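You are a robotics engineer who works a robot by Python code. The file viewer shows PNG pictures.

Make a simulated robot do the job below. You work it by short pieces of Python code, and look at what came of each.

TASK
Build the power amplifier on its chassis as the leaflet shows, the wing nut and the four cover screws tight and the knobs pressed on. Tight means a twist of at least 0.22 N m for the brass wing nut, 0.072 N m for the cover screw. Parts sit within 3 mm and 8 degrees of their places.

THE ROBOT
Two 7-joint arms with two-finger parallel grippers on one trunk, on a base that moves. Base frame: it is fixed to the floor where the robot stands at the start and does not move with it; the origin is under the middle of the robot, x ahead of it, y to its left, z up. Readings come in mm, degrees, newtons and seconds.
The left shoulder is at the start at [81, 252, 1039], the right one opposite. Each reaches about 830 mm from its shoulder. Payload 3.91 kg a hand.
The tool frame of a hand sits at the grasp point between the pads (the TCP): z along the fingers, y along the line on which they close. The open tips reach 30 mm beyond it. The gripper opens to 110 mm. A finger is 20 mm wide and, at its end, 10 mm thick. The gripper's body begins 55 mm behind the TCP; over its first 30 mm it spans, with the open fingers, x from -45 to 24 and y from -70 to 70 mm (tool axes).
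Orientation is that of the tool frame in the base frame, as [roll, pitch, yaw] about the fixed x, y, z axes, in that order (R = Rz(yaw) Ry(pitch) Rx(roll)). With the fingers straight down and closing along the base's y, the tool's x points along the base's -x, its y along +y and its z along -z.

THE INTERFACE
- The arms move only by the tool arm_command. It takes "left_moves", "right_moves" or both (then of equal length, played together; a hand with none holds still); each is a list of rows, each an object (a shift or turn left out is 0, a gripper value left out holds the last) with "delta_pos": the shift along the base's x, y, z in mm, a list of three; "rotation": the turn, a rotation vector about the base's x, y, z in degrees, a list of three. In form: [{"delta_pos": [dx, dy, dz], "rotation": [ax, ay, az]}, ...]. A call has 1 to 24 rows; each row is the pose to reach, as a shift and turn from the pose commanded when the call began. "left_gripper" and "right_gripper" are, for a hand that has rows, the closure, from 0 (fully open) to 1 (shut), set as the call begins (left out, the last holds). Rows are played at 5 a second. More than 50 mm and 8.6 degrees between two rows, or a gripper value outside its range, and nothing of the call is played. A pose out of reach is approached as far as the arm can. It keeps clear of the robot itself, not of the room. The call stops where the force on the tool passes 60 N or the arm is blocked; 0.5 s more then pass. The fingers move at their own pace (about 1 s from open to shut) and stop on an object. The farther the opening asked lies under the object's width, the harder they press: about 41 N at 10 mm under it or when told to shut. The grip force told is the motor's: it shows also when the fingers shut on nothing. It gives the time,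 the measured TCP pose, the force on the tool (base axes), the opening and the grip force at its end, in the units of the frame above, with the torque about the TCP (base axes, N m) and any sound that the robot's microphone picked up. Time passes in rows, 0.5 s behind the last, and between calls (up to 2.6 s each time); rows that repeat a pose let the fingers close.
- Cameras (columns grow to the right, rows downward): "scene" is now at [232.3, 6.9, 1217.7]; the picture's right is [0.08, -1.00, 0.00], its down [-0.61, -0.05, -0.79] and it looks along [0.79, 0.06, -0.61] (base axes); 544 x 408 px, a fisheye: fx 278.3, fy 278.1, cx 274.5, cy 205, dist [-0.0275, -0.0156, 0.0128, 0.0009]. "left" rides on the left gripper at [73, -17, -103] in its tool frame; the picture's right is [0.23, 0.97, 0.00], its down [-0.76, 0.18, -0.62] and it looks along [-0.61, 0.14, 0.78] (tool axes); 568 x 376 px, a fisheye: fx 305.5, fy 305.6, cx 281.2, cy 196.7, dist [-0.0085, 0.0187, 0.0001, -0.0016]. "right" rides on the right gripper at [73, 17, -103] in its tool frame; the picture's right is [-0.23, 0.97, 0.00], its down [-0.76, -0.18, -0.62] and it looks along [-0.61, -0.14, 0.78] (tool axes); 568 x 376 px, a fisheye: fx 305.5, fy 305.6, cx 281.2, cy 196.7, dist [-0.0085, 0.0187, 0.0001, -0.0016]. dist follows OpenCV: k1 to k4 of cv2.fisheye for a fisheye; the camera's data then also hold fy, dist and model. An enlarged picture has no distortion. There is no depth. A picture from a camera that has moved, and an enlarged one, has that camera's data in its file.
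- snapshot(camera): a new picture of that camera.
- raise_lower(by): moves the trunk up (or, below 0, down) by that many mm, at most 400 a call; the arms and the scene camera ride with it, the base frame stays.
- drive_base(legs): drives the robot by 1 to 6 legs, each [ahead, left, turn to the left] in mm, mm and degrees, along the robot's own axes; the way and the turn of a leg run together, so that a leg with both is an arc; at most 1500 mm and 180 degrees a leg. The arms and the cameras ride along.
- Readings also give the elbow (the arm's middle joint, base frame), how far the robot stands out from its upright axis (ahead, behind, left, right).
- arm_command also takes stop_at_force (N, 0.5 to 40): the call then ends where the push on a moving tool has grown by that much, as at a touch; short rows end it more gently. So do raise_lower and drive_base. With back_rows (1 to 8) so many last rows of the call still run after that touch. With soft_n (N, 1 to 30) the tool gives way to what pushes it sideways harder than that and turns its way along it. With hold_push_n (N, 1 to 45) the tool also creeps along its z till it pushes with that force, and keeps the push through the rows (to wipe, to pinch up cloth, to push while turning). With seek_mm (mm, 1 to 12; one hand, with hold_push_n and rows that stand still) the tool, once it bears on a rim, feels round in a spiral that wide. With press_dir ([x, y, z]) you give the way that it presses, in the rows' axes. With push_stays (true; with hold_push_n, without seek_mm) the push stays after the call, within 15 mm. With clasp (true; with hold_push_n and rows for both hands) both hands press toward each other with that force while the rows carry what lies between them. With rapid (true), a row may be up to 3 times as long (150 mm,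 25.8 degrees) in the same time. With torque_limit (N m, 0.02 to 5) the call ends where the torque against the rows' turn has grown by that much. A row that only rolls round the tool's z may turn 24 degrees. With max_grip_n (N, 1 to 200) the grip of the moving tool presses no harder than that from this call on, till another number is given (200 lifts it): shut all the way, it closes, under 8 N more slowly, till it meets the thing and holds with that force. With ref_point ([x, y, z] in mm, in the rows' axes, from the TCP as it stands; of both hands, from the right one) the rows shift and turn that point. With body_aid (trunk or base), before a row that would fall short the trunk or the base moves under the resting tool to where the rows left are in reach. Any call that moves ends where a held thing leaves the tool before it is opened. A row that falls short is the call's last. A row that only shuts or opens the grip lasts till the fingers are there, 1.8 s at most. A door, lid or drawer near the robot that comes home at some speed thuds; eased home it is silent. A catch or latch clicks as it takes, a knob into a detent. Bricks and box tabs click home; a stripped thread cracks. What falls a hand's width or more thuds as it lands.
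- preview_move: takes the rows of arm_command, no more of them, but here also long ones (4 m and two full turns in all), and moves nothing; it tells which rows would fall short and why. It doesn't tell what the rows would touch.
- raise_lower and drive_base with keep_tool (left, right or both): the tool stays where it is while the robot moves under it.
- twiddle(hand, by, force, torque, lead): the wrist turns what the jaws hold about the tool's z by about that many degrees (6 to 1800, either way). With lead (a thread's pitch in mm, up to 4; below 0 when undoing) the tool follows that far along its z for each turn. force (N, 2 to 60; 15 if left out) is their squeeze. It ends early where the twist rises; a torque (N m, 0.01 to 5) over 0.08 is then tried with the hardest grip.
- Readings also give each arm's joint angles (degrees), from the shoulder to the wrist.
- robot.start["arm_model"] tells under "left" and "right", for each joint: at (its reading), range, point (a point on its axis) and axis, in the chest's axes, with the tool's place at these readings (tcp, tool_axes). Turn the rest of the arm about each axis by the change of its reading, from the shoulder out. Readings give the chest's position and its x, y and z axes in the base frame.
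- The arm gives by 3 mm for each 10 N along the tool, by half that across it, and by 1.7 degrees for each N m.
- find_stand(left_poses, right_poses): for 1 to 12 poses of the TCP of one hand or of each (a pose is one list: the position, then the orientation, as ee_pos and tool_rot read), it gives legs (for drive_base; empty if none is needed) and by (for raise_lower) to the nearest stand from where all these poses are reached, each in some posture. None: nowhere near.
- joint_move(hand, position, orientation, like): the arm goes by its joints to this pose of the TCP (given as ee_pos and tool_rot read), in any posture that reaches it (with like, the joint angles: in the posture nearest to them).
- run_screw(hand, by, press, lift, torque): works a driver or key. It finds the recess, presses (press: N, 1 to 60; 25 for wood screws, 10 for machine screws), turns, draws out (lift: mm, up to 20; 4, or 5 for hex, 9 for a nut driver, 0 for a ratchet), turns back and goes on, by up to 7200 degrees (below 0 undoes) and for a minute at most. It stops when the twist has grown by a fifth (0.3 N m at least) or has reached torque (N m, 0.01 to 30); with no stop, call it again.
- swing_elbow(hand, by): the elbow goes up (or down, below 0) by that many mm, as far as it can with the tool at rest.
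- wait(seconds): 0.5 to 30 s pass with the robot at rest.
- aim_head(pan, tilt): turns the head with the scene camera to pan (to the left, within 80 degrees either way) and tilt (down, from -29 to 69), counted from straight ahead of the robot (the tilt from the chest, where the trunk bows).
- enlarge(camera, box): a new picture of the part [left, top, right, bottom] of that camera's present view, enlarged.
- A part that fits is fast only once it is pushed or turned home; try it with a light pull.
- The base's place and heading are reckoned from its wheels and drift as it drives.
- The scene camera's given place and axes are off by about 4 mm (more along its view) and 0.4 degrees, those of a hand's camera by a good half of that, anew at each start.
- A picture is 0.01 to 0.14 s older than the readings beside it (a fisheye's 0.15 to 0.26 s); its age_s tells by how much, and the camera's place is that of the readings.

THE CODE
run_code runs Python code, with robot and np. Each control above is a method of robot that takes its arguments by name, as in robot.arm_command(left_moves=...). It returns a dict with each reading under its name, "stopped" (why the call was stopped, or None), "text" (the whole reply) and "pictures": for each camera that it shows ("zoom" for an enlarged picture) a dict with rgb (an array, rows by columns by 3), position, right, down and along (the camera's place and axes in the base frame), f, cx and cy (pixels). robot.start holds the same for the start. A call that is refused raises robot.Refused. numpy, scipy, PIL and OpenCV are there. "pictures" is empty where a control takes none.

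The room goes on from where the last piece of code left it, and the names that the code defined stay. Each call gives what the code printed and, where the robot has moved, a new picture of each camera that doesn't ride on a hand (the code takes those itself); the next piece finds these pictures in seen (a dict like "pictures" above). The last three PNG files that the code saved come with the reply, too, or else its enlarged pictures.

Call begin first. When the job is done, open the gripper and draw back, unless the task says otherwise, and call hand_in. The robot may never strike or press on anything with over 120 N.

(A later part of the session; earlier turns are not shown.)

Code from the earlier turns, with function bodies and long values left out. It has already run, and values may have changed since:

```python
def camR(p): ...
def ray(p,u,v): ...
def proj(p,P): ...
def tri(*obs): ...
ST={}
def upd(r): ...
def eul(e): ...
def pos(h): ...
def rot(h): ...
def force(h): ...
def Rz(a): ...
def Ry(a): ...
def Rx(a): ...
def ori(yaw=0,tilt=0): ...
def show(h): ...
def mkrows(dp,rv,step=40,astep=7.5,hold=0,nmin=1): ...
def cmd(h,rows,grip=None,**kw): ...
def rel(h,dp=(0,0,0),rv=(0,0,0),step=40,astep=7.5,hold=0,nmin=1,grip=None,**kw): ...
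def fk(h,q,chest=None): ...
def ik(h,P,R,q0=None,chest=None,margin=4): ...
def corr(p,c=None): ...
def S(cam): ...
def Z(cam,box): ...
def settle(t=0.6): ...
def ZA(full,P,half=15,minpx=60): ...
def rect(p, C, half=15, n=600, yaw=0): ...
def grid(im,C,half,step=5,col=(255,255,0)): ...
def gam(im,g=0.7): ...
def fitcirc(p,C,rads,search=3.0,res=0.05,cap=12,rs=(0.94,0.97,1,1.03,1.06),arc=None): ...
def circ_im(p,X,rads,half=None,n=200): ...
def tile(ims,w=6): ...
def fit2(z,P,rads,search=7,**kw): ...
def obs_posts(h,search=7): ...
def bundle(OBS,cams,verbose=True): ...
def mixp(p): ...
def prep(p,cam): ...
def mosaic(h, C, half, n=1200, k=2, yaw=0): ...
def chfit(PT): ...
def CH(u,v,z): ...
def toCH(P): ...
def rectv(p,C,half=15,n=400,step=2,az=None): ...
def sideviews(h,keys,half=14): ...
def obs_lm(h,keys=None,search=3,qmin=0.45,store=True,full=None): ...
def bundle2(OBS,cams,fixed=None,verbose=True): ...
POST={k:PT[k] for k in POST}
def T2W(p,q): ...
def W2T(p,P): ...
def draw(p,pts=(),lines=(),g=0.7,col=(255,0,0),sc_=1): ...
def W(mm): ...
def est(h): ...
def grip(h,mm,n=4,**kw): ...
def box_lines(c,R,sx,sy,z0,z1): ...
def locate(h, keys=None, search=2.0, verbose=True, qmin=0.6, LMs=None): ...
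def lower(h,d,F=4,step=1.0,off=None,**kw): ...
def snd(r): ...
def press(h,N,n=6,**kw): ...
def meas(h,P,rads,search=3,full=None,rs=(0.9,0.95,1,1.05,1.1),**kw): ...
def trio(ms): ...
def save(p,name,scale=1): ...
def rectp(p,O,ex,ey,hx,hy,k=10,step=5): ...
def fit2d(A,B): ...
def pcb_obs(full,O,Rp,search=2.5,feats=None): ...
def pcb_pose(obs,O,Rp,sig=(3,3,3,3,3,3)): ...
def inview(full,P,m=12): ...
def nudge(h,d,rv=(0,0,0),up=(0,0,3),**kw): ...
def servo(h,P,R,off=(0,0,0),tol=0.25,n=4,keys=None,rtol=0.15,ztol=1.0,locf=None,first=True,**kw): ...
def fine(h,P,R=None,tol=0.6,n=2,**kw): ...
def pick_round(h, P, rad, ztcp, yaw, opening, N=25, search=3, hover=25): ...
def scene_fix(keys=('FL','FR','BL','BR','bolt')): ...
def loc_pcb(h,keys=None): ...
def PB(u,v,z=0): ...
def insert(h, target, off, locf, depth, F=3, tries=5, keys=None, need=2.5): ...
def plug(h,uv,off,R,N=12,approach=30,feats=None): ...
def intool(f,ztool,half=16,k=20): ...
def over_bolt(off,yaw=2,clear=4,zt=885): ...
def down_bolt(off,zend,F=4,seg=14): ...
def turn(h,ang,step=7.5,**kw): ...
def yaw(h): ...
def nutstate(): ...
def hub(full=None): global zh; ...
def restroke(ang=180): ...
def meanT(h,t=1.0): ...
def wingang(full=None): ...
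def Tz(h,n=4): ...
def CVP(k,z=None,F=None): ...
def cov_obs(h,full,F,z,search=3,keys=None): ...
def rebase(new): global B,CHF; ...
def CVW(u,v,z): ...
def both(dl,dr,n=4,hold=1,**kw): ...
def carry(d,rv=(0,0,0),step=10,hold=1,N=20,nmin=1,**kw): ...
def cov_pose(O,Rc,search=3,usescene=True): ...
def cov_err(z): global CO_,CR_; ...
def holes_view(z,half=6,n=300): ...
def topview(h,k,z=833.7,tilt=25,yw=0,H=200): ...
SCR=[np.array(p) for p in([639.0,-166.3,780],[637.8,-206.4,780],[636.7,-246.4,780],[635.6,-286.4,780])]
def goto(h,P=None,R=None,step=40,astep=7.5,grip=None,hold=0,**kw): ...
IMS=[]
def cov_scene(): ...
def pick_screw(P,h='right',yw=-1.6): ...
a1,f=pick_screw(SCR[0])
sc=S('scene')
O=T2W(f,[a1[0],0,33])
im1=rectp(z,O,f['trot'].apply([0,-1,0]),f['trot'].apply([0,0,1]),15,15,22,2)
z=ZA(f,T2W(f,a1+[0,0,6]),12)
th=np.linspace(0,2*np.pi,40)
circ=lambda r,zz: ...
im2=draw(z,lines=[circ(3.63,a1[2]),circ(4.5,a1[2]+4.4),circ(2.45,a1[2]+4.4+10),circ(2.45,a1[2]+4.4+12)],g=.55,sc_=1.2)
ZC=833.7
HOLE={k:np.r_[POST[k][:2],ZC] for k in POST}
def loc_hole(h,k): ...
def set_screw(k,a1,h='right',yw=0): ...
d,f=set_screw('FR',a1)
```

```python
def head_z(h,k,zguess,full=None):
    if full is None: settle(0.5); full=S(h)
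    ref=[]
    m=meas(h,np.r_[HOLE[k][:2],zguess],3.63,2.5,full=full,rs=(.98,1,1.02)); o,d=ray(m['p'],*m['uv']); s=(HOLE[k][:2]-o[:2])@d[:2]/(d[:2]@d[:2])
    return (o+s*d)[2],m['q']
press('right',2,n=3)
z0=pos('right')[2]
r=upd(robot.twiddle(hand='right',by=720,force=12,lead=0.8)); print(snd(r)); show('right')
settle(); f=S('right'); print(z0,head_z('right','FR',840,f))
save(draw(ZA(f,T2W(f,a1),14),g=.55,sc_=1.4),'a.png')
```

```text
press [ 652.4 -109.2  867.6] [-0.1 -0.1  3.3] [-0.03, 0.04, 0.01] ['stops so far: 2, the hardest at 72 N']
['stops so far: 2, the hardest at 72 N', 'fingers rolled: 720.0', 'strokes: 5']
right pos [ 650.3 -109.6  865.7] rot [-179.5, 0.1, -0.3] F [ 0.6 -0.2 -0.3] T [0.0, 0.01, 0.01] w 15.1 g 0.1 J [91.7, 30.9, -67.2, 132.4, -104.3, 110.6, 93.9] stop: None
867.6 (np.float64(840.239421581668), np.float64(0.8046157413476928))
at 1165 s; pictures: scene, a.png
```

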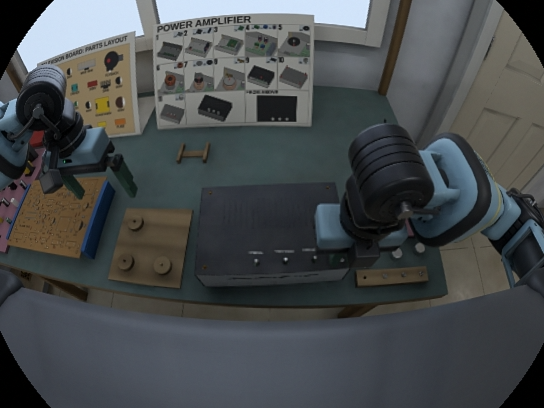

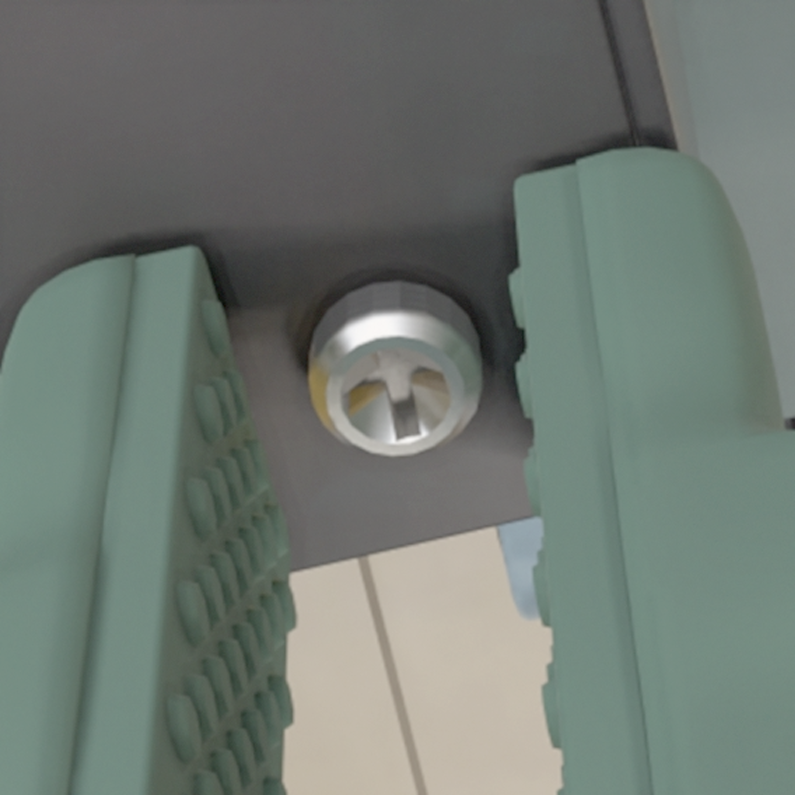

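```python
def unwind(h,target=0,z=None):
    # turn the wrist back to a yaw of target by the way that joint 7 allows
    J=ST[h+'_joint angles'][6]; y=yaw(h); best=None
    for k in(-1,0,1):
        d=(target-y+180)%360-180+360*k; Jn=J+d*(1 if h=='left' else -1)
        if abs(Jn)<165 and (best is None or abs(Jn+60)<abs(best[1]+60)): best=(d,Jn)
    d=best[0]; n=int(np.ceil(abs(d)/170))
    for i in range(n):
        r=turn(h,d/n,step=15)
        if r['stopped']: raise RuntimeError(r['stopped'])
def elbow_up(h,z=1080):
    e=ST[h+'_elbow'][2]
    if e<z-15: r=upd(robot.swing_elbow(hand=h,by=float(z-e))); print('  elbow',e,'->',ST[h+'_elbow'],ST[h+'_joint angles'])
def do_screw(i,k):
    a1,f=pick_screw(SCR[i])
    if not 7<ST['right_width']<9.5: raise RuntimeError('no screw')
    d,f=set_screw(k,a1)
    im1=draw(ZA(f,T2W(f,a1),14),g=.55)
    if d>-5: save(im1,'a.png'); raise RuntimeError('not in')
    press('right',2,n=3)
    r=upd(robot.twiddle(hand='right',by=720,force=12,lead=0.8)); print(snd(r)); show('right')
    settle(); f=S('right'); print('head',head_z('right',k,840,f)); im2=draw(ZA(f,T2W(f,a1),14),g=.55)
    rel('right',[0,0,15],step=5); rel('right',[0,0,35],step=20); unwind('right'); elbow_up('right')
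    save(tile([im1,im2],2),'a.png')
rel('right',[0,0,15],step=5); rel('right',[0,0,35],step=20); unwind('right'); print(ST['right_elbow'],ST['chest position']); elbow_up('right'); show('right')
do_screw(1,'BR')
```

```text
[665.8, -415.2, 1058.2] [356.3, -0.6, 1097.4]
  elbow 1058.2 -> [666.2, -415.5, 1069.3] [117.3, 33.7, -82.3, 132.6, -88.5, 96.6, -81.4]
right pos [ 650.2 -108.1  915.3] rot [-179.7, 0.4, -180.0] F [-0.1  0.4  1.1] T [0.01, -0.05, 0.0] w 15.1 g 0.1 J [117.3, 33.7, -82.3, 132.6, -88.5, 96.6, -81.4] stop: None
  top [ 638.6  -206.22  780.  ] [3.63] 1.0 e [ 0.08 -1.24]
  top [ 638.08 -205.88  780.  ] [3.63] 1.0 e [-0.49  0.31]
  touch True [ 639.3 -206.5  804.8]
   [ 639.2 -206.5  804.8] [ 0.6 -0.2  2.7]
  before grip [ 2.06  0.47 25.6 ] [ 639.53 -206.18  805.61]
right pos [ 639.1 -206.2  804.8] rot [180.0, 0.2, 178.0] F [-0.4 -0.6  0.4] T [0.0, 0.03, 0.03] w 8.2 g 31.0 J [102.8, 54.8, -91.0, 138.6, -108.9, 87.5, -94.0] stop: None
  in hand [ 2.01 -0.06 25.52] [3.58] 0.8344434171723599 [ 639.34 -205.9   805.53]
  lift None [-0.2 -0.2 -0.1]
  after [ 2.01 -0.12 25.52] [3.58] 0.8720897333350129 w 8.2
  hole q 0.59 [-0.56 -0.34]
  err [ 1.4  -1.85 -2.63] [-0.28  0.07 -0.01]
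  hole q 0.55 [0.38 0.28]
  err [-0.27  0.26  0.75] [ 0.18  0.12 -0.04]
  stop True tip [ 0.4   0.28 -6.77] head in hand [ 1.93 -0.12 25.52] [ 0.  -2.2  0.5]
press [ 797.5 -102.4  867.3] [ 0.4 -2.4  2.4] [-0.05, 0.0, 0.02] ['stops so far: 2, the hardest at 72 N']
['stops so far: 2, the hardest at 72 N', 'fingers rolled: 720.0', 'strokes: 5']
right pos [ 794.6 -101.7  864.8] rot [179.7, -0.4, -0.6] F [0.6 0.2 0. ] T [-0.02, 0.0, 0.01] w 14.9 g 0.0 J [98.4, 25.9, -68.9, 102.1, -107.9, 104.5, 70.6] stop: None
head (np.float64(839.8738689969825), np.float64(0.9389365092641111))
at 1244 s; pictures: scene, a.png
```

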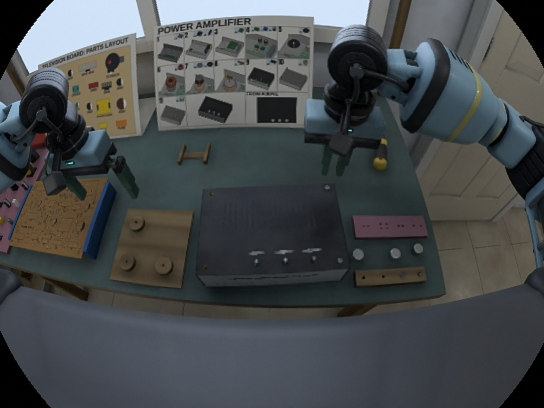

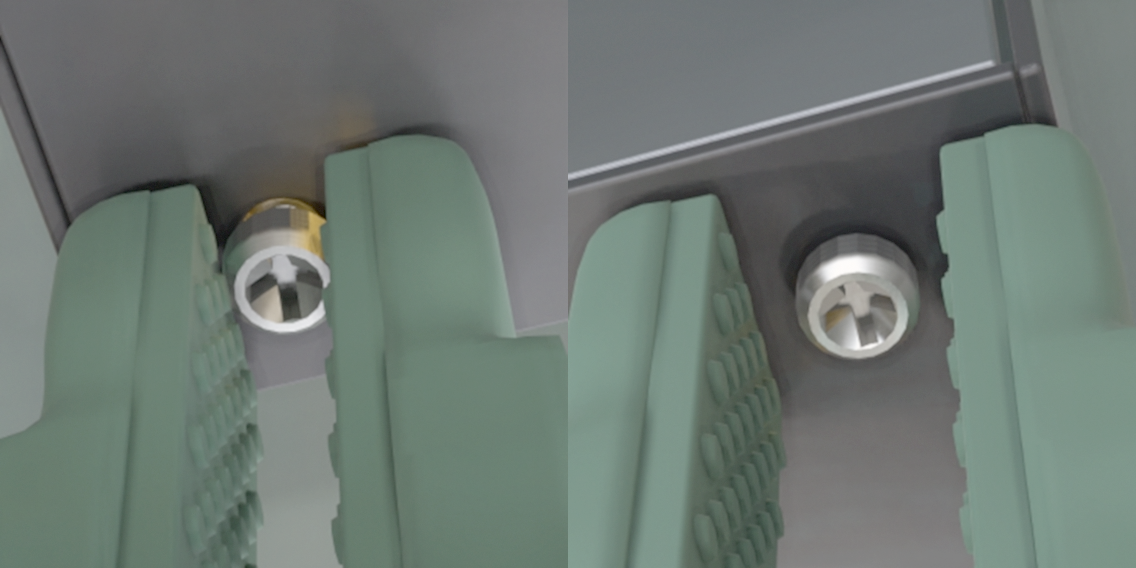

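```python
goto('left',[740,400,960],ori(0))
do_screw(2,'BL')
```

```text
top [ 636.06 -246.18  780.  ] [3.59] 1.0 e [-1.37 -0.18]
  top [ 636.12 -246.64  780.  ] [3.63] 1.0 e [ 0.3  -0.49]
  touch True [ 636.2 -245.6  806.6]
   [ 636.2 -245.6  806.6] [2.6 0.1 3.2]
  before grip [-0.81 -0.5  26.47] [ 636.23 -245.69  806.47]
right pos [ 635.4 -247.2  805.7] rot [179.9, 0.0, 178.1] F [ 0.4 -2.1  3.8] T [-0.08, 0.0, 0.03] w 8.3 g 20.0 J [98.1, 63.1, -88.1, 139.0, -110.0, 85.9, -101.9] stop: None
  in hand [-0.66 -0.1  25.95] [3.59] 0.7301087182813368 [ 635.75 -246.43  805.95]
  lift None [ 0.3 -0.1  0.1]
  after [-0.69 -0.2  25.95] [3.63] 0.8127275989277982 w 8.3
  hole q 0.82 [-0.42 -0.46]
  err [-0.61  0.41 -4.59] [ 0.06  0.16 -0.12]
  hole q 0.62 [-0.32 -0.66]
  err [-0.57  0.33  0.39] [ 0.12  0.21 -0.14]
  hole q 0.55 [-0.54 -0.02]
  err [0.43 0.35 0.16] [ 0.06  0.17 -0.15]
  hole q 0.62 [-1.18 -0.6 ]
  err [ 1.8  -0.24  0.02] [ 0.03  0.2  -0.19]
  hole q 0.78 [ 0.06 -0.22]
  err [-1.71 -0.03  0.47] [ 0.08  0.18 -0.12]
  stop True tip [-0.58  0.18 -6.36] head in hand [-0.49 -0.1  25.95] [0.3 0.3 0.2]
press [784.9 113.3 867.7] [-0.1  0.   4.6] [0.01, 0.03, -0.01] ['stops so far: 2, the hardest at 72 N']
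['stops so far: 2, the hardest at 72 N', 'fingers rolled: 720.0', 'strokes: 5']
right pos [785.3 112.6 865. ] rot [-179.8, -0.8, -0.2] F [-0.1 -0.1  0.6] T [-0.01, 0.02, -0.01] w 14.8 g 0.1 J [110.3, -7.2, -83.4, 72.6, -102.7, 94.1, 78.7] stop: None
head (np.float64(840.5125945818766), np.float64(0.9654081629655571))
at 1326 s; pictures: scene, a.png
```

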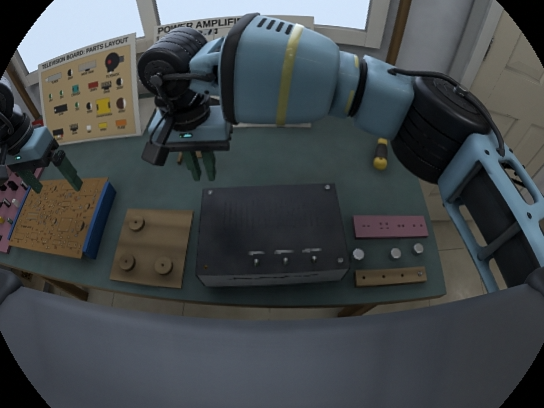

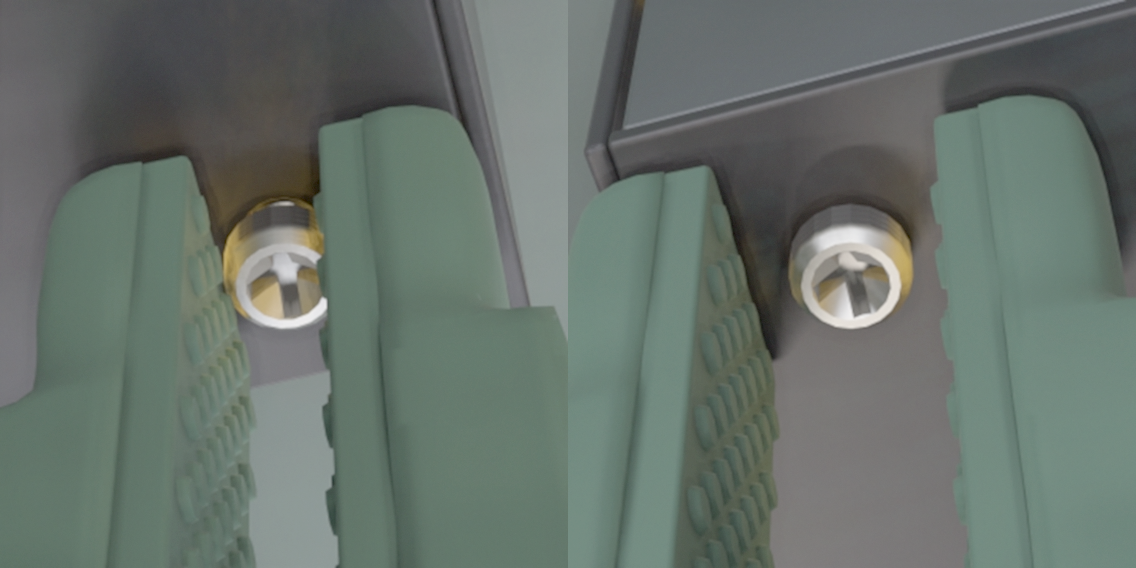

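```python
do_screw(3,'FL')
goto('right',[760,-200,930],ori(0)); goto('right',[900,-275,900],ori(0,5),grip=0); goto('right',[965,-285,880],ori(0,5)); settle(); show('right'); pd1=S('right'); print(pd1['position'])
C=[985,-290,775]; save(grid(gam(mosaic('right',C,110,1400,2),.6),C,110,10),'b.png')
```

```text
top [ 635.32 -286.2   780.  ] [3.61] 1.0 e [-0.32  1.8 ]
  top [ 635.62 -286.24  780.  ] [3.61] 0.99 e [ 0.96 -0.3 ]
  top [ 635.7  -286.88  780.  ] [3.63] 1.0 e [-0.28  1.2 ]
  touch True [ 635.5 -286.1  805.8]
   [ 635.5 -286.1  805.8] [-0.2 -0.9  2.4]
  before grip [ 0.39 -0.95 25.96] [ 636.17 -285.56  805.96]
right pos [ 635.6 -286.   805.8] rot [-179.9, 0.0, 178.5] F [-0.3 -0.5  3.3] T [0.0, 0.05, 0.02] w 8.2 g 23.1 J [101.2, 71.1, -90.3, 139.1, -108.3, 82.7, -109.6] stop: None
  in hand [ 0.45 -0.07 25.96] [3.63] 0.7212410125857305 [ 636.28 -285.41  805.96]
  lift None [-1.1 -0.5 -0.1]
  after [ 0.33 -0.03 25.96] [3.7] 0.6894930604771266 w 8.2
  hole q 0.81 [-0.92 -0.12]
  err [-1.48 -0.   -2.22] [ 0.06  0.14 -0.05]
  hole q 0.63 [-1.44 -0.44]
  err [-0.5  -0.01 -0.2 ] [ 0.06  0.18 -0.1 ]
  hole q 0.66 [ 0.32 -0.48]
  err [ 0.68 -0.86 -0.28] [ 0.06  0.14 -0.  ]
  hole q 0.55 [-0.22 -0.1 ]
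  err [-0.28  0.7   0.13] [0.04 0.12 0.01]
  hole q 0.64 [-0.6  0.3]
  err [ 0.23 -0.39 -0.48] [ 0.06  0.19 -0.11]
  stop True tip [ 0.69  0.25 -6.43] head in hand [ 0.63 -0.09 25.96] [-2.1  0.3  0.4]
press [643.8 107.6 868.1] [-2.8 -1.2  2.7] [-0.02, 0.06, -0.02] ['stops so far: 2, the hardest at 72 N']
['stops so far: 2, the hardest at 72 N', 'fingers rolled: 720.0', 'strokes: 5']
right pos [641.8 106.  865.4] rot [-179.6, 0.8, -0.3] F [0.4 1.  0.3] T [0.05, -0.02, 0.02] w 14.9 g 0.0 J [105.9, -4.9, -83.4, 101.8, -102.4, 99.8, 104.8] stop: None
head (np.float64(839.7163438935548), np.float64(0.9217701841298662))
right pos [ 965.4 -283.3  882.1] rot [180.0, -4.8, -179.9] F [ 0.6 -0.5  0.3] T [0.01, 0.0, 0.03] w 109.8 g 0.1 J [116.6, 25.3, -83.2, 47.4, -94.4, 95.7, -158.4] stop: None
[ 896.17 -266.93  995.62]
at 1416 s; pictures: scene, a.png, b.png
```

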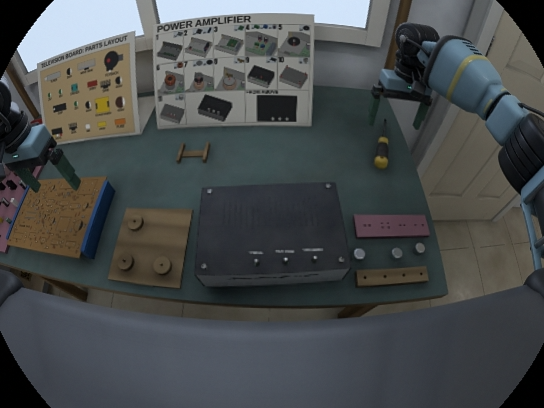

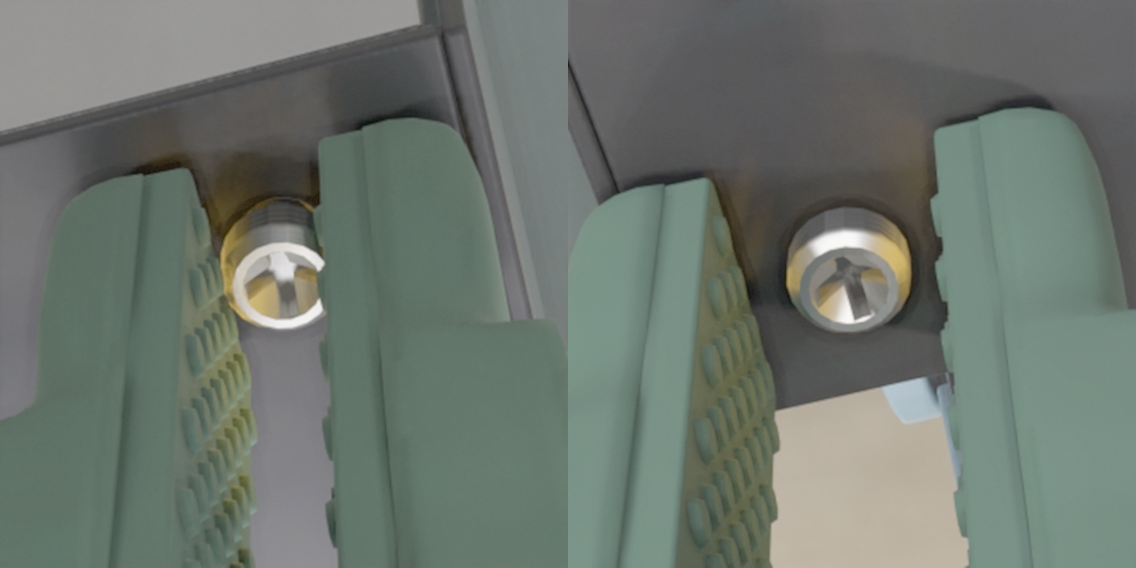

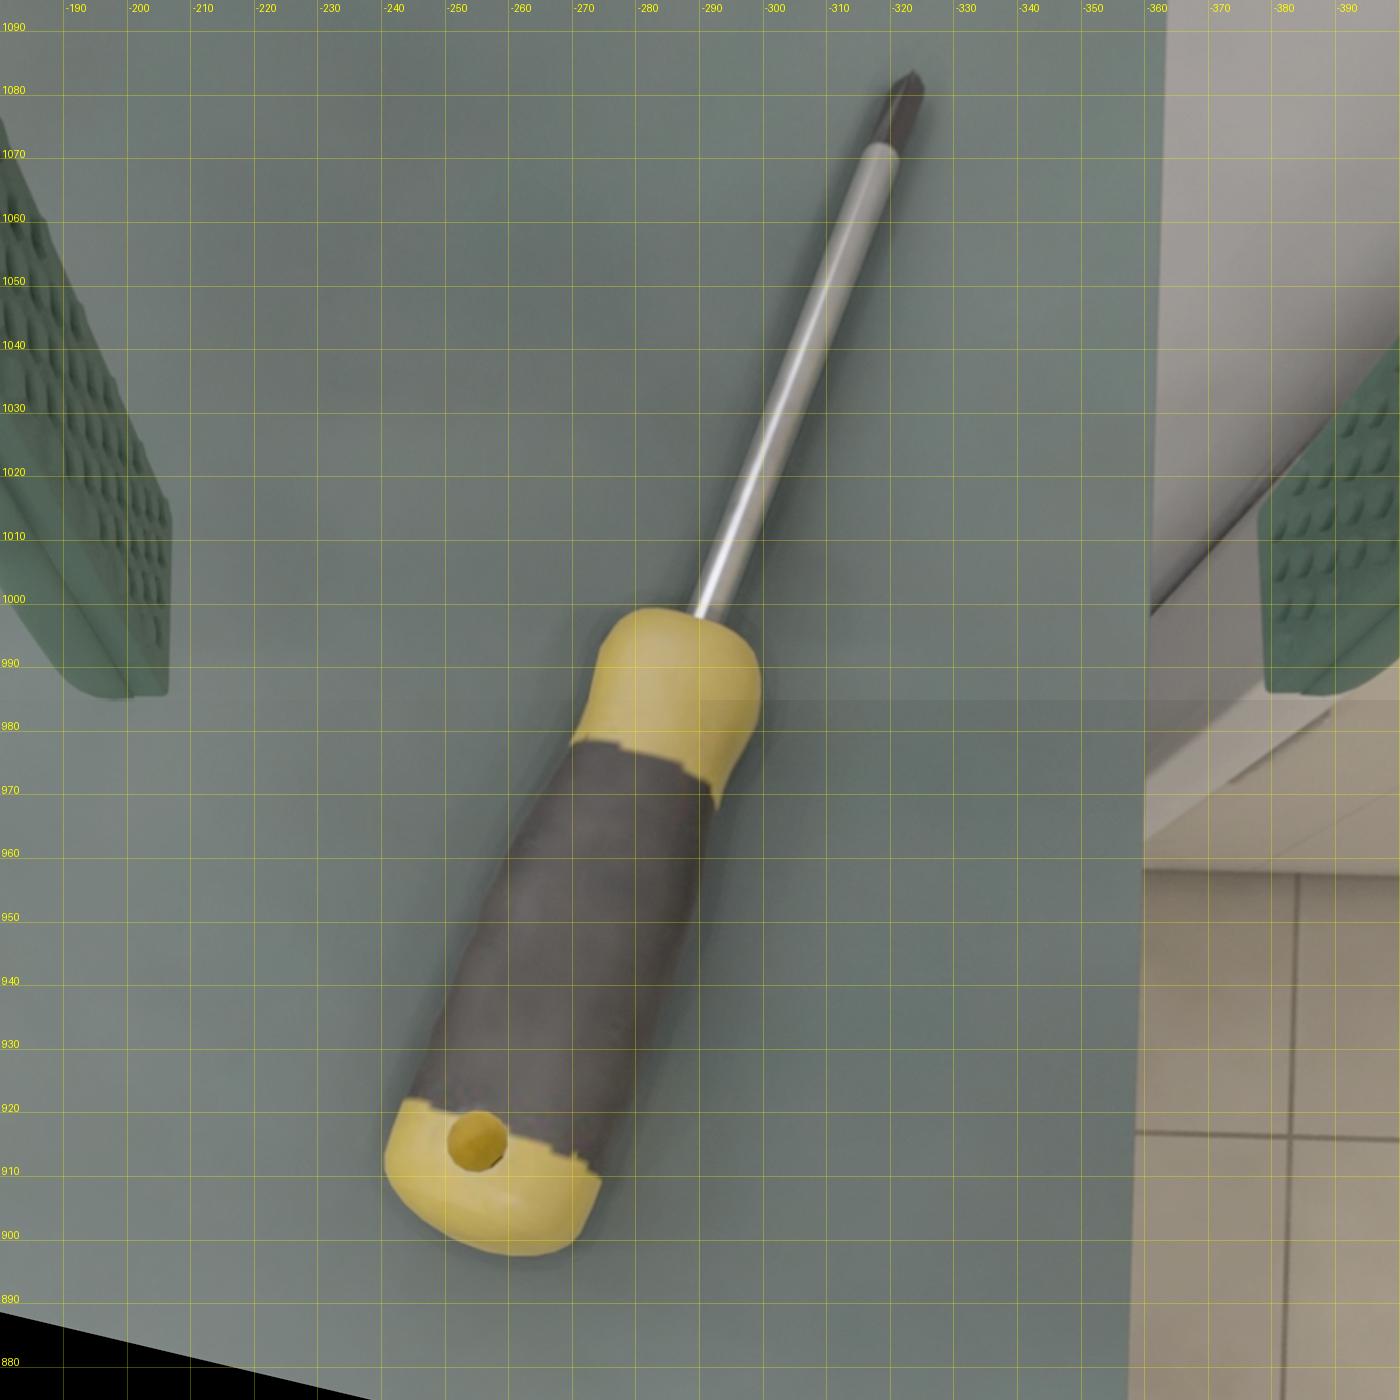

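```python
goto('right',[940,-250,880],ori(-60,0)); goto('right',[950,-250,850],ori(-110.7,-15)); settle(); show('right'); pd2=S('right'); print(pd2['position'])
ax=np.array([np.cos(np.radians(-20.7)),np.sin(np.radians(-20.7)),0]); O=np.array([899.5,-254,776])+ax*100
z=ZA(pd2,O,130); im=rectp(z,O,ax,[0,0,-1],115,35,8,5); save(im,'a.png'); save(gam(pd2['rgb']),'b.png',2)
```

```text
right pos [ 951.8 -249.9  850.1] rot [-179.9, 15.2, 69.4] F [ 0.1 -0.5  0.1] T [-0.01, -0.02, 0.02] w 109.8 g 0.0 J [114.0, 20.4, -86.2, 53.0, -105.1, 99.7, -37.6] stop: None
[1003.71 -157.66  932.87]
at 1420 s; pictures: scene, a.png, b.png
```

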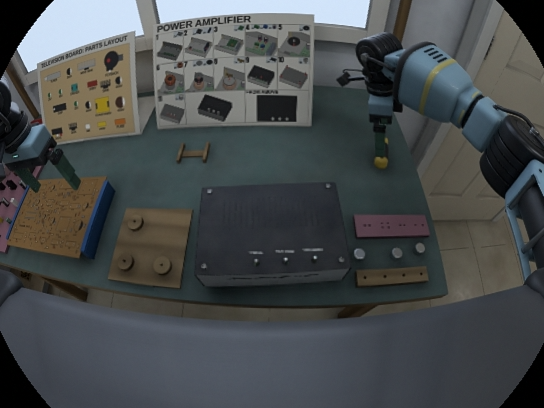

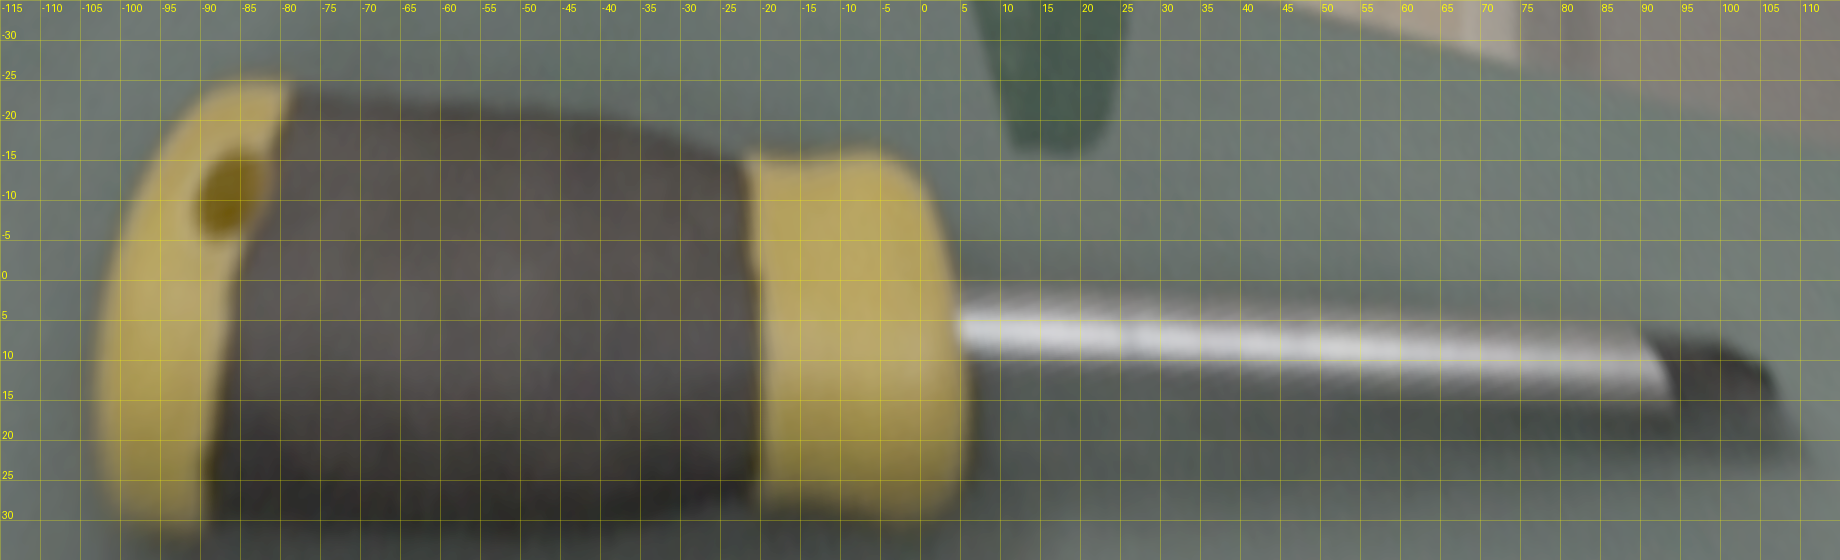

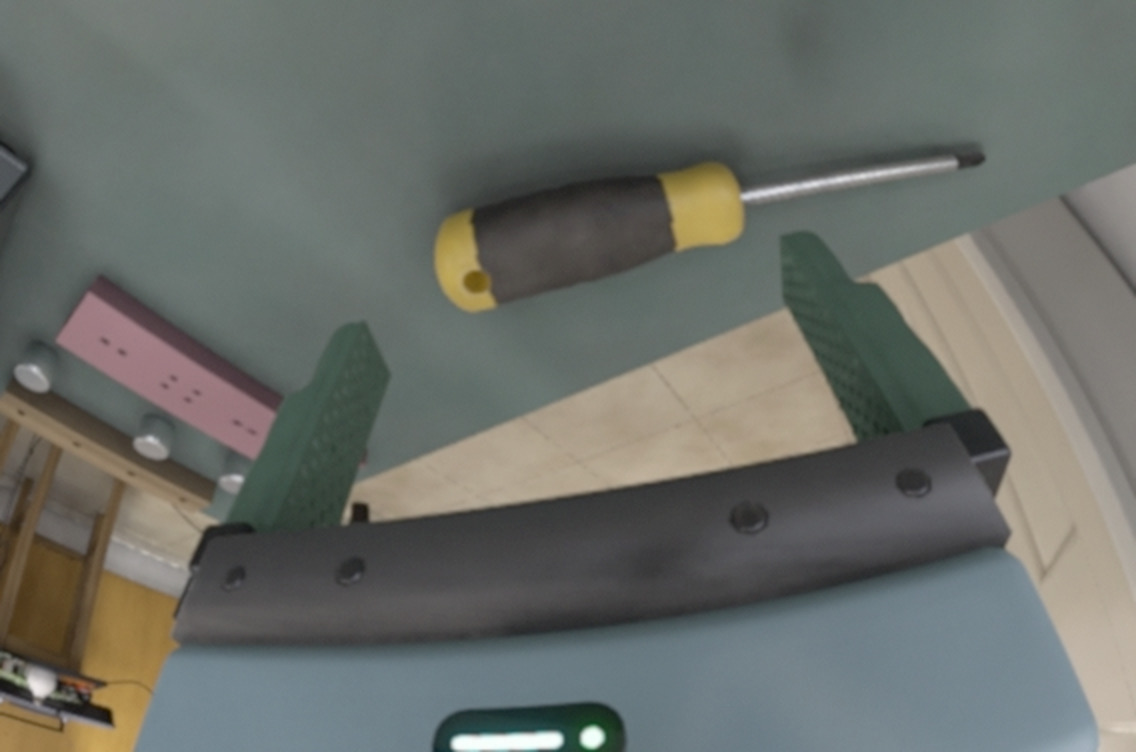

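```python
def ray_through(p,P): return (p,*proj(p,np.array(P,float)))
tip0,e1=tri(ray_through(pd1,[1083.5,-323.3,775]),ray_through(pd2,O+ax*106.8+[0,0,-14.5])); print(tip0,e1)
mid0,e2=tri(ray_through(pd1,[1070.3,-318.3,775]),ray_through(pd2,O+ax*91+[0,0,-11.6])); print(mid0,e2)
G=np.array([950.9,-273.6,773.2]); RD=ori(-20.7,3.5); Tg=G-RD.apply([0,0,19.5]); print(Tg)
goto('right',[950,-265,880],ori(-60,0)); goto('right',Tg+[0,0,60],RD,step=20,grip=W(52))
p,_=fine('right',Tg+[0,0,38],RD); r=rel('right',Tg-p,step=3,hold=1,stop_at_force=4); print(r['stopped']); settle(); f=S('right'); print(f['tcp']); im0=gam(f['rgb'])
grip('right',0,n=7,max_grip_n=200); show('right'); settle(); gd=S('right'); DRV_PICK=(gd['tcp'].copy(),gd['trot'])
r=rel('right',[0,0,15],step=3); rel('right',[-20,0,70],step=15); settle(); show('right'); f=S('right')
save(tile([im0,gam(gd['rgb']),gam(f['rgb'])],2),'a.png',1.5)
```

```text
[1092.71 -326.01  763.22] [0.64 0.64]
[1077.73 -320.49  765.51] [0.05 0.05]
[ 952.01 -274.02  792.66]
None
[ 951.69 -274.34  794.62]
right pos [ 950.9 -273.9  795.4] rot [179.9, -3.3, 159.3] F [-0.8  0.3  1.2] T [0.02, -0.02, 0.03] w 32.3 g 40.9 J [107.9, 27.8, -83.1, 53.7, -97.2, 86.3, -134.0] stop: None
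right pos [ 930.8 -274.2  877. ] rot [-180.0, -3.4, 159.3] F [ 0.2 -0.3 -0.8] T [-0.02, 0.03, 0.01] w 32.3 g 41.8 J [114.3, 33.7, -82.2, 65.9, -93.8, 93.9, -127.6] stop: None
at 1440 s; pictures: scene, a.png
```

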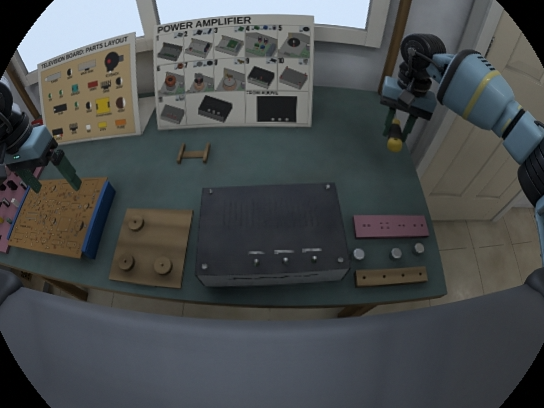

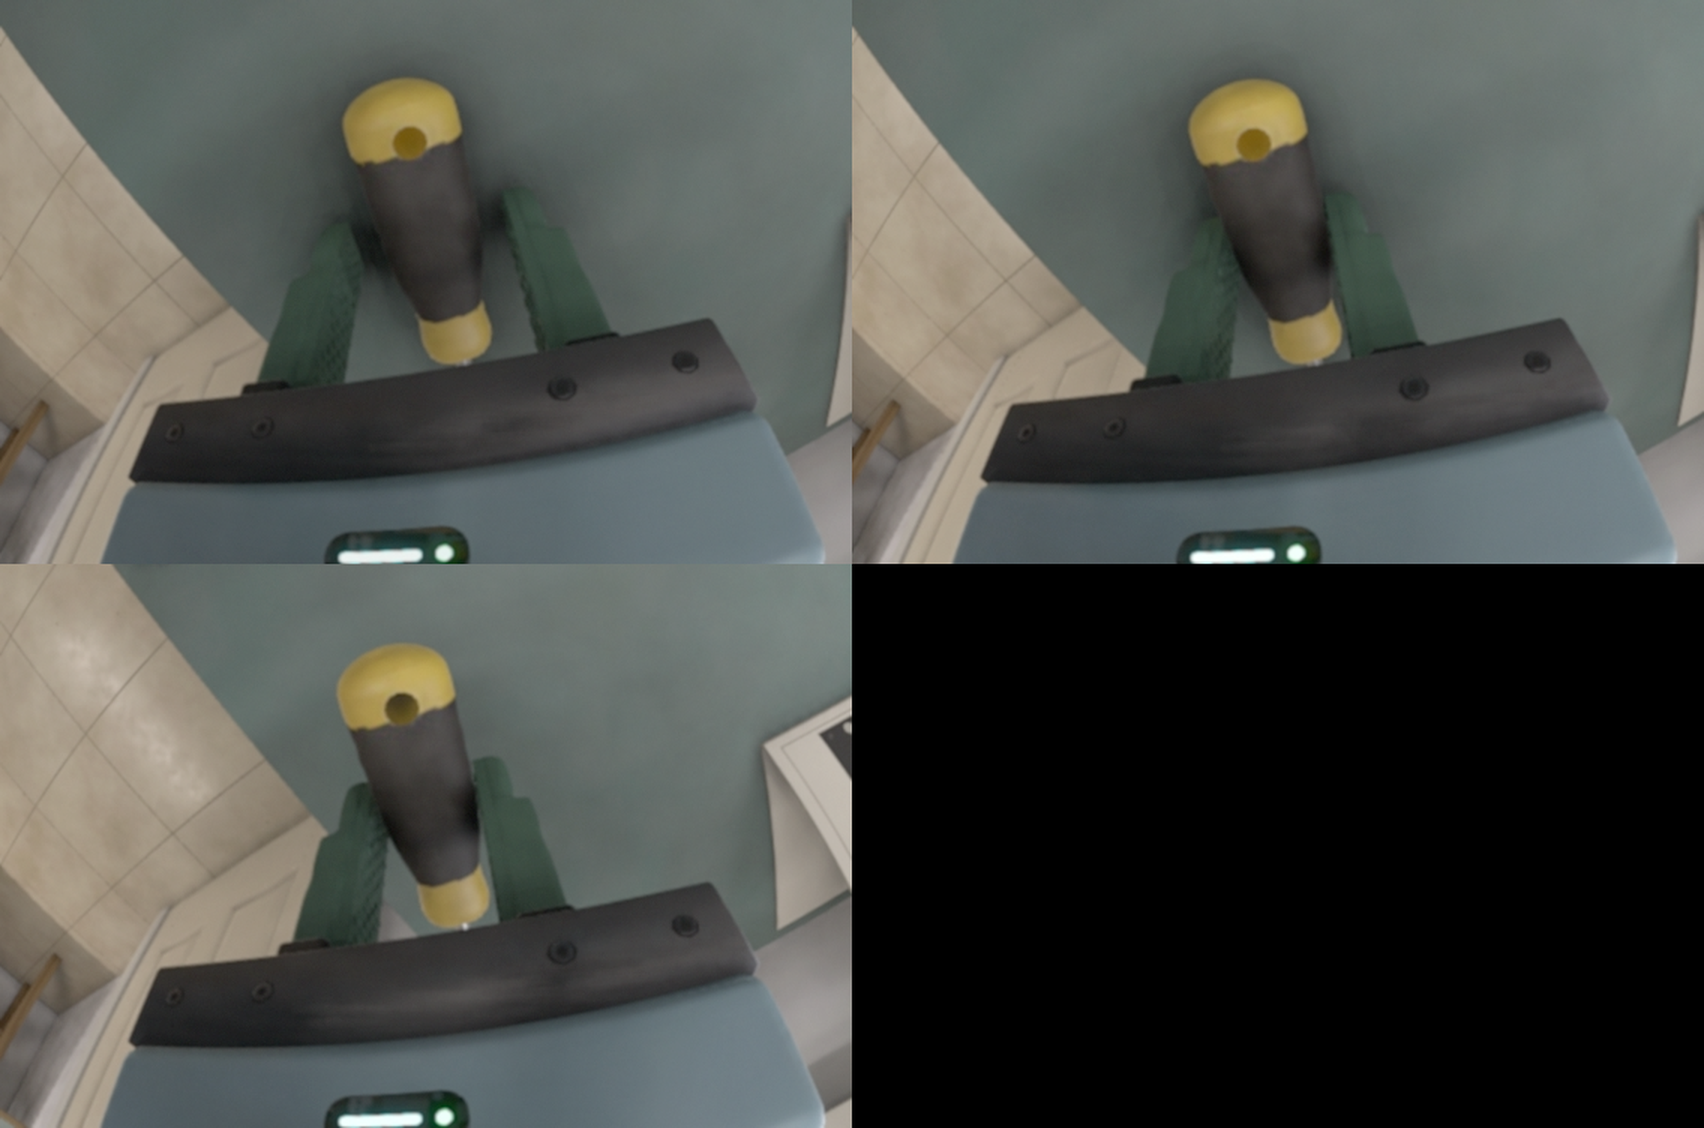

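```python
AX=np.array([865,-20,965.]); RH=ori(-110,90); ZAX=21.3
PH_=AX-RH.apply([0,0,ZAX]); print(PH_,RH.as_matrix())
print(ik('right',PH_,RH)); print(ik('left',AX+[0,0,20],ori(-20)),ik('left',AX+[0,0,100],ori(-20)))
for k in HOLE: print(k,ik('left',HOLE[k]+[0,0,185],ori(0),q0=[125,25,-90,100,-85,100,-100]))
goto('right',[860,-200,965],ori(-60,3),step=25); goto('right',[850,-140,965],ori(-110,10),step=25)
rows=mkrows(PH_-pos('right'),(RH*rot('right').inv()).as_rotvec(degrees=True),25,6); print(robot.preview_move(right_moves=rows)['text'])
```

```text
[857.71 -40.02 965.  ] [[ 0.    0.94  0.34]
 [ 0.   -0.34  0.94]
 [ 1.   -0.   -0.  ]]
(array([ 83.42,  41.3 , -62.5 , 104.55, -51.04,  17.01, -64.  ]), np.float64(0.002276879332037283))
(array([ 123.82,    2.95,  -78.95,   66.84,  -91.4 ,  101.59, -135.72]), np.float64(0.0011461448624979248)) (array([ 132.08,    0.34,  -76.78,   59.79,  -86.43,  107.17, -138.45]), np.float64(0.0031677645028845044))
FL (array([133.59,  33.83, -78.77, 129.56, -69.73,  97.  , -81.71]), np.float64(0.0003454766825540596))
FR (array([133.27,  -4.69, -80.62,  96.7 , -76.35,  96.58, -76.55]), np.float64(0.0002958767115234536))
BL (array([ 130.33,   30.17,  -81.89,  101.58,  -78.91,  100.93, -106.71]), np.float64(9.728031261591454e-05))
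BR (array([ 131.71,   -6.4 ,  -83.31,   68.27,  -81.6 ,   99.06, -103.79]), np.float64(0.0006733431119522011))
every row is in reach
at 1444 s; pictures: scene
```

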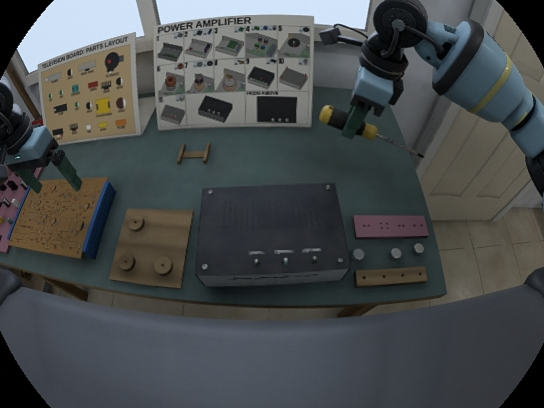

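```python
goto('right',[860,-130,1010],step=20); goto('right',PH_+[0,0,45],RH,step=20,astep=6); goto('right',PH_,RH,step=15); fine('right',PH_,RH); show('right'); print(ST['right_elbow'])
goto('left',[760,250,1000],ori(0)); goto('left',[780,110,1020],ori(-50,-10),grip=W(110)); settle(); show('left')
fl=S('left'); fr=S('right'); sc=S('scene')
pr_,rr_=fr['tcp'],fr['trot']; butt=T2W(fr,[55,0,ZAX]); tipw=T2W(fr,[-152,0,ZAX]); print(butt,tipw)
ims=[]
for f in(fl,sc):
    z=ZA(f,(butt+tipw)/2,115); ims.append(draw(z,lines=[[butt+[0,0,15],tipw-[0,0,10]]],pts=[butt,tipw],g=.6,sc_=1.7))
save(tile(ims,2),'a.png')
```

```text
right pos [856.7 -39.7 964. ] rot [84.3, -90.0, 165.6] F [ 0.3 -0.5 -1.2] T [-0.05, 0.02, 0.02] w 32.3 g 41.2 J [72.2, 34.8, -46.2, 104.7, -73.2, 27.5, -49.0] stop: None
[578.3, -425.5, 893.4]
left pos [ 776.1  109.8 1017.7] rot [-179.9, 10.2, 130.1] F [-0.2 -0.4 -0.1] T [-0.03, -0.01, 0.02] w 109.9 g 0.0 J [121.4, 34.2, -69.9, 110.6, -86.7, 99.8, -153.0] stop: None
[ 865.04  -19.71 1020.68] [865.01 -19.61 813.68]
at 1455 s; pictures: scene, a.png
```

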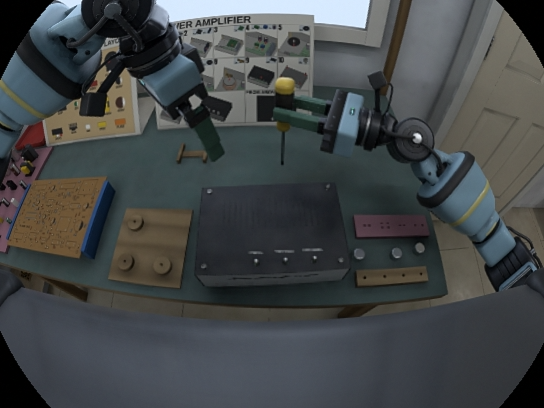

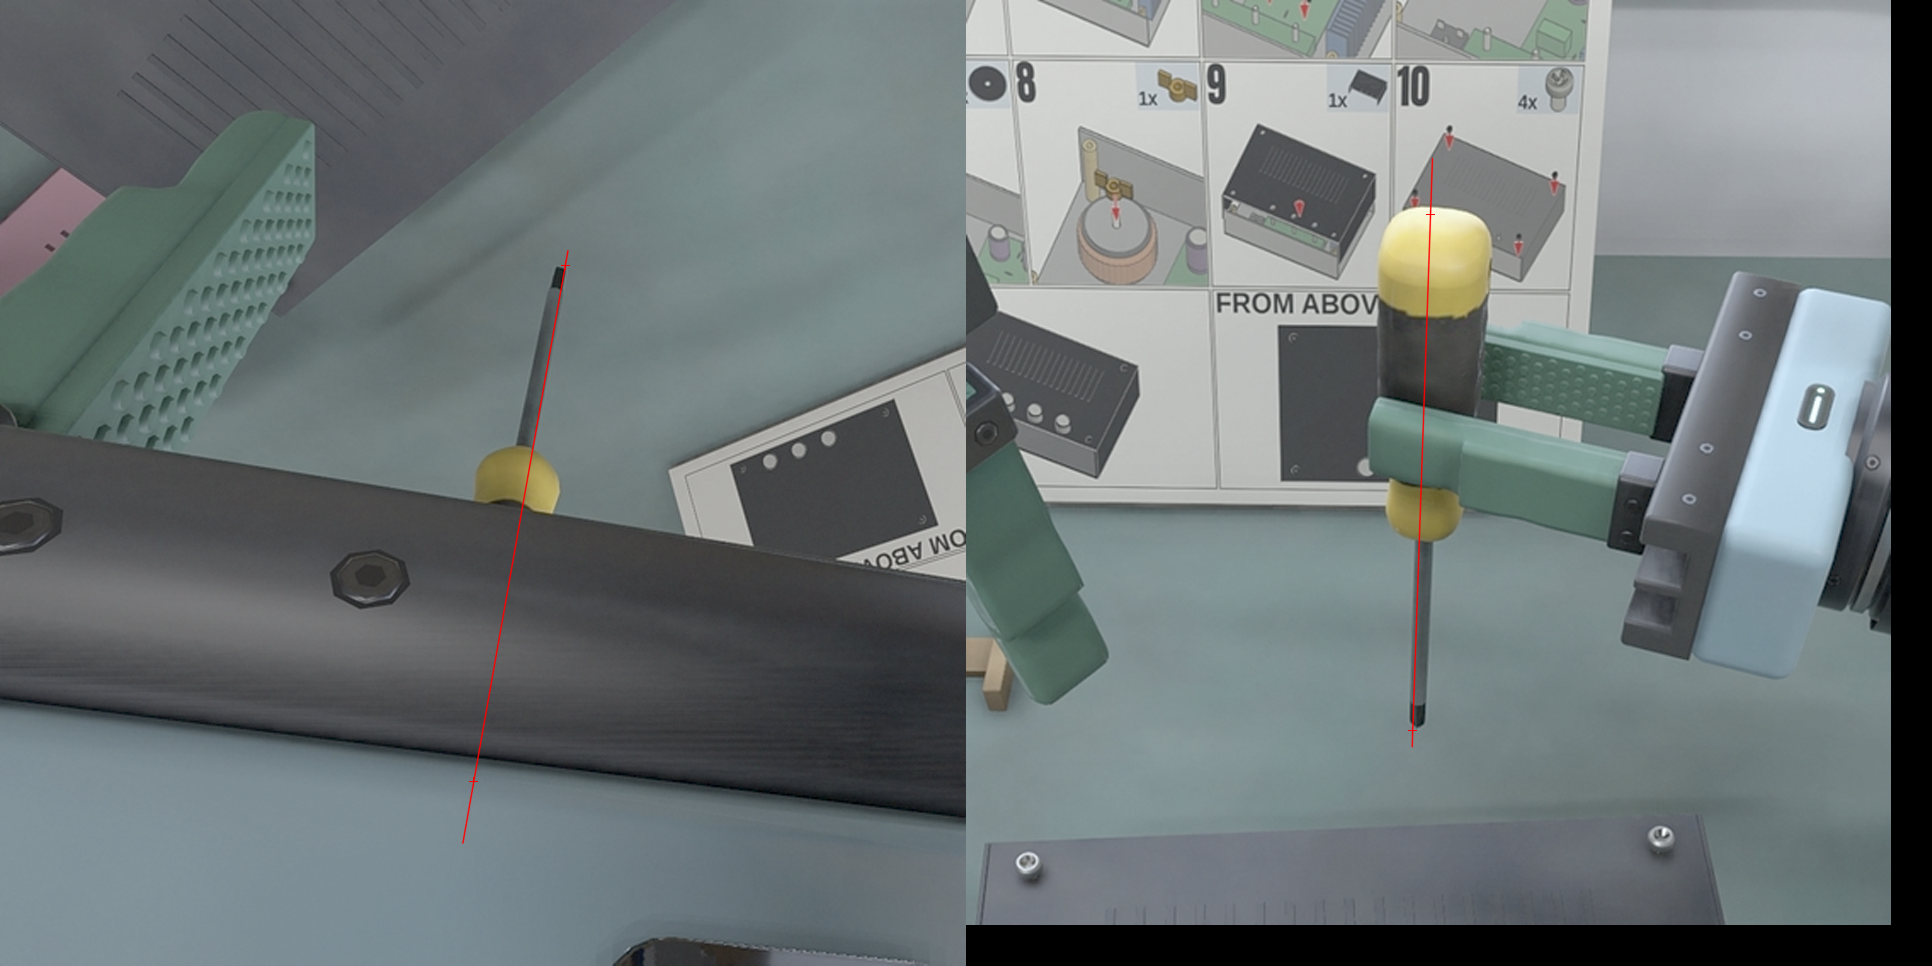

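```python
ZAX=19.6; A_=T2W(fr,[0,0,ZAX]); RLd=ori(-20); print(A_)
goto('left',[790,90,1078],RLd,step=20,grip=W(50)); goto('left',[A_[0],A_[1],1078],RLd,step=20); p,_=fine('left',[A_[0],A_[1],1066],RLd); print(p)
fr=S('right'); A_=T2W(fr,[0,0,ZAX]); print(A_)
fl=S('left'); butt=T2W(fr,[55,0,ZAX]); tipw=T2W(fr,[-152,0,ZAX])
ims=[draw(ZA(fl,butt-[0,0,40],45),lines=[[T2W(fl,[0,0,0]),T2W(fl,[0,0,260])]],g=.6)]
sc=S('scene'); ims.append(draw(ZA(sc,butt,70),lines=[[T2W(fl,[0,0,0]),T2W(fl,[0,0,260])]],g=.6))
ims.append(draw(fr,lines=[[T2W(fl,[0,0,z_]) for z_ in range(40,260,10)]],g=.6))
save(tile(ims,3),'a.png')
```

```text
[864.46 -21.28 965.68]
[ 863.66  -21.99 1065.74]
[864.47 -21.48 964.11]
at 1464 s; pictures: scene, a.png
```

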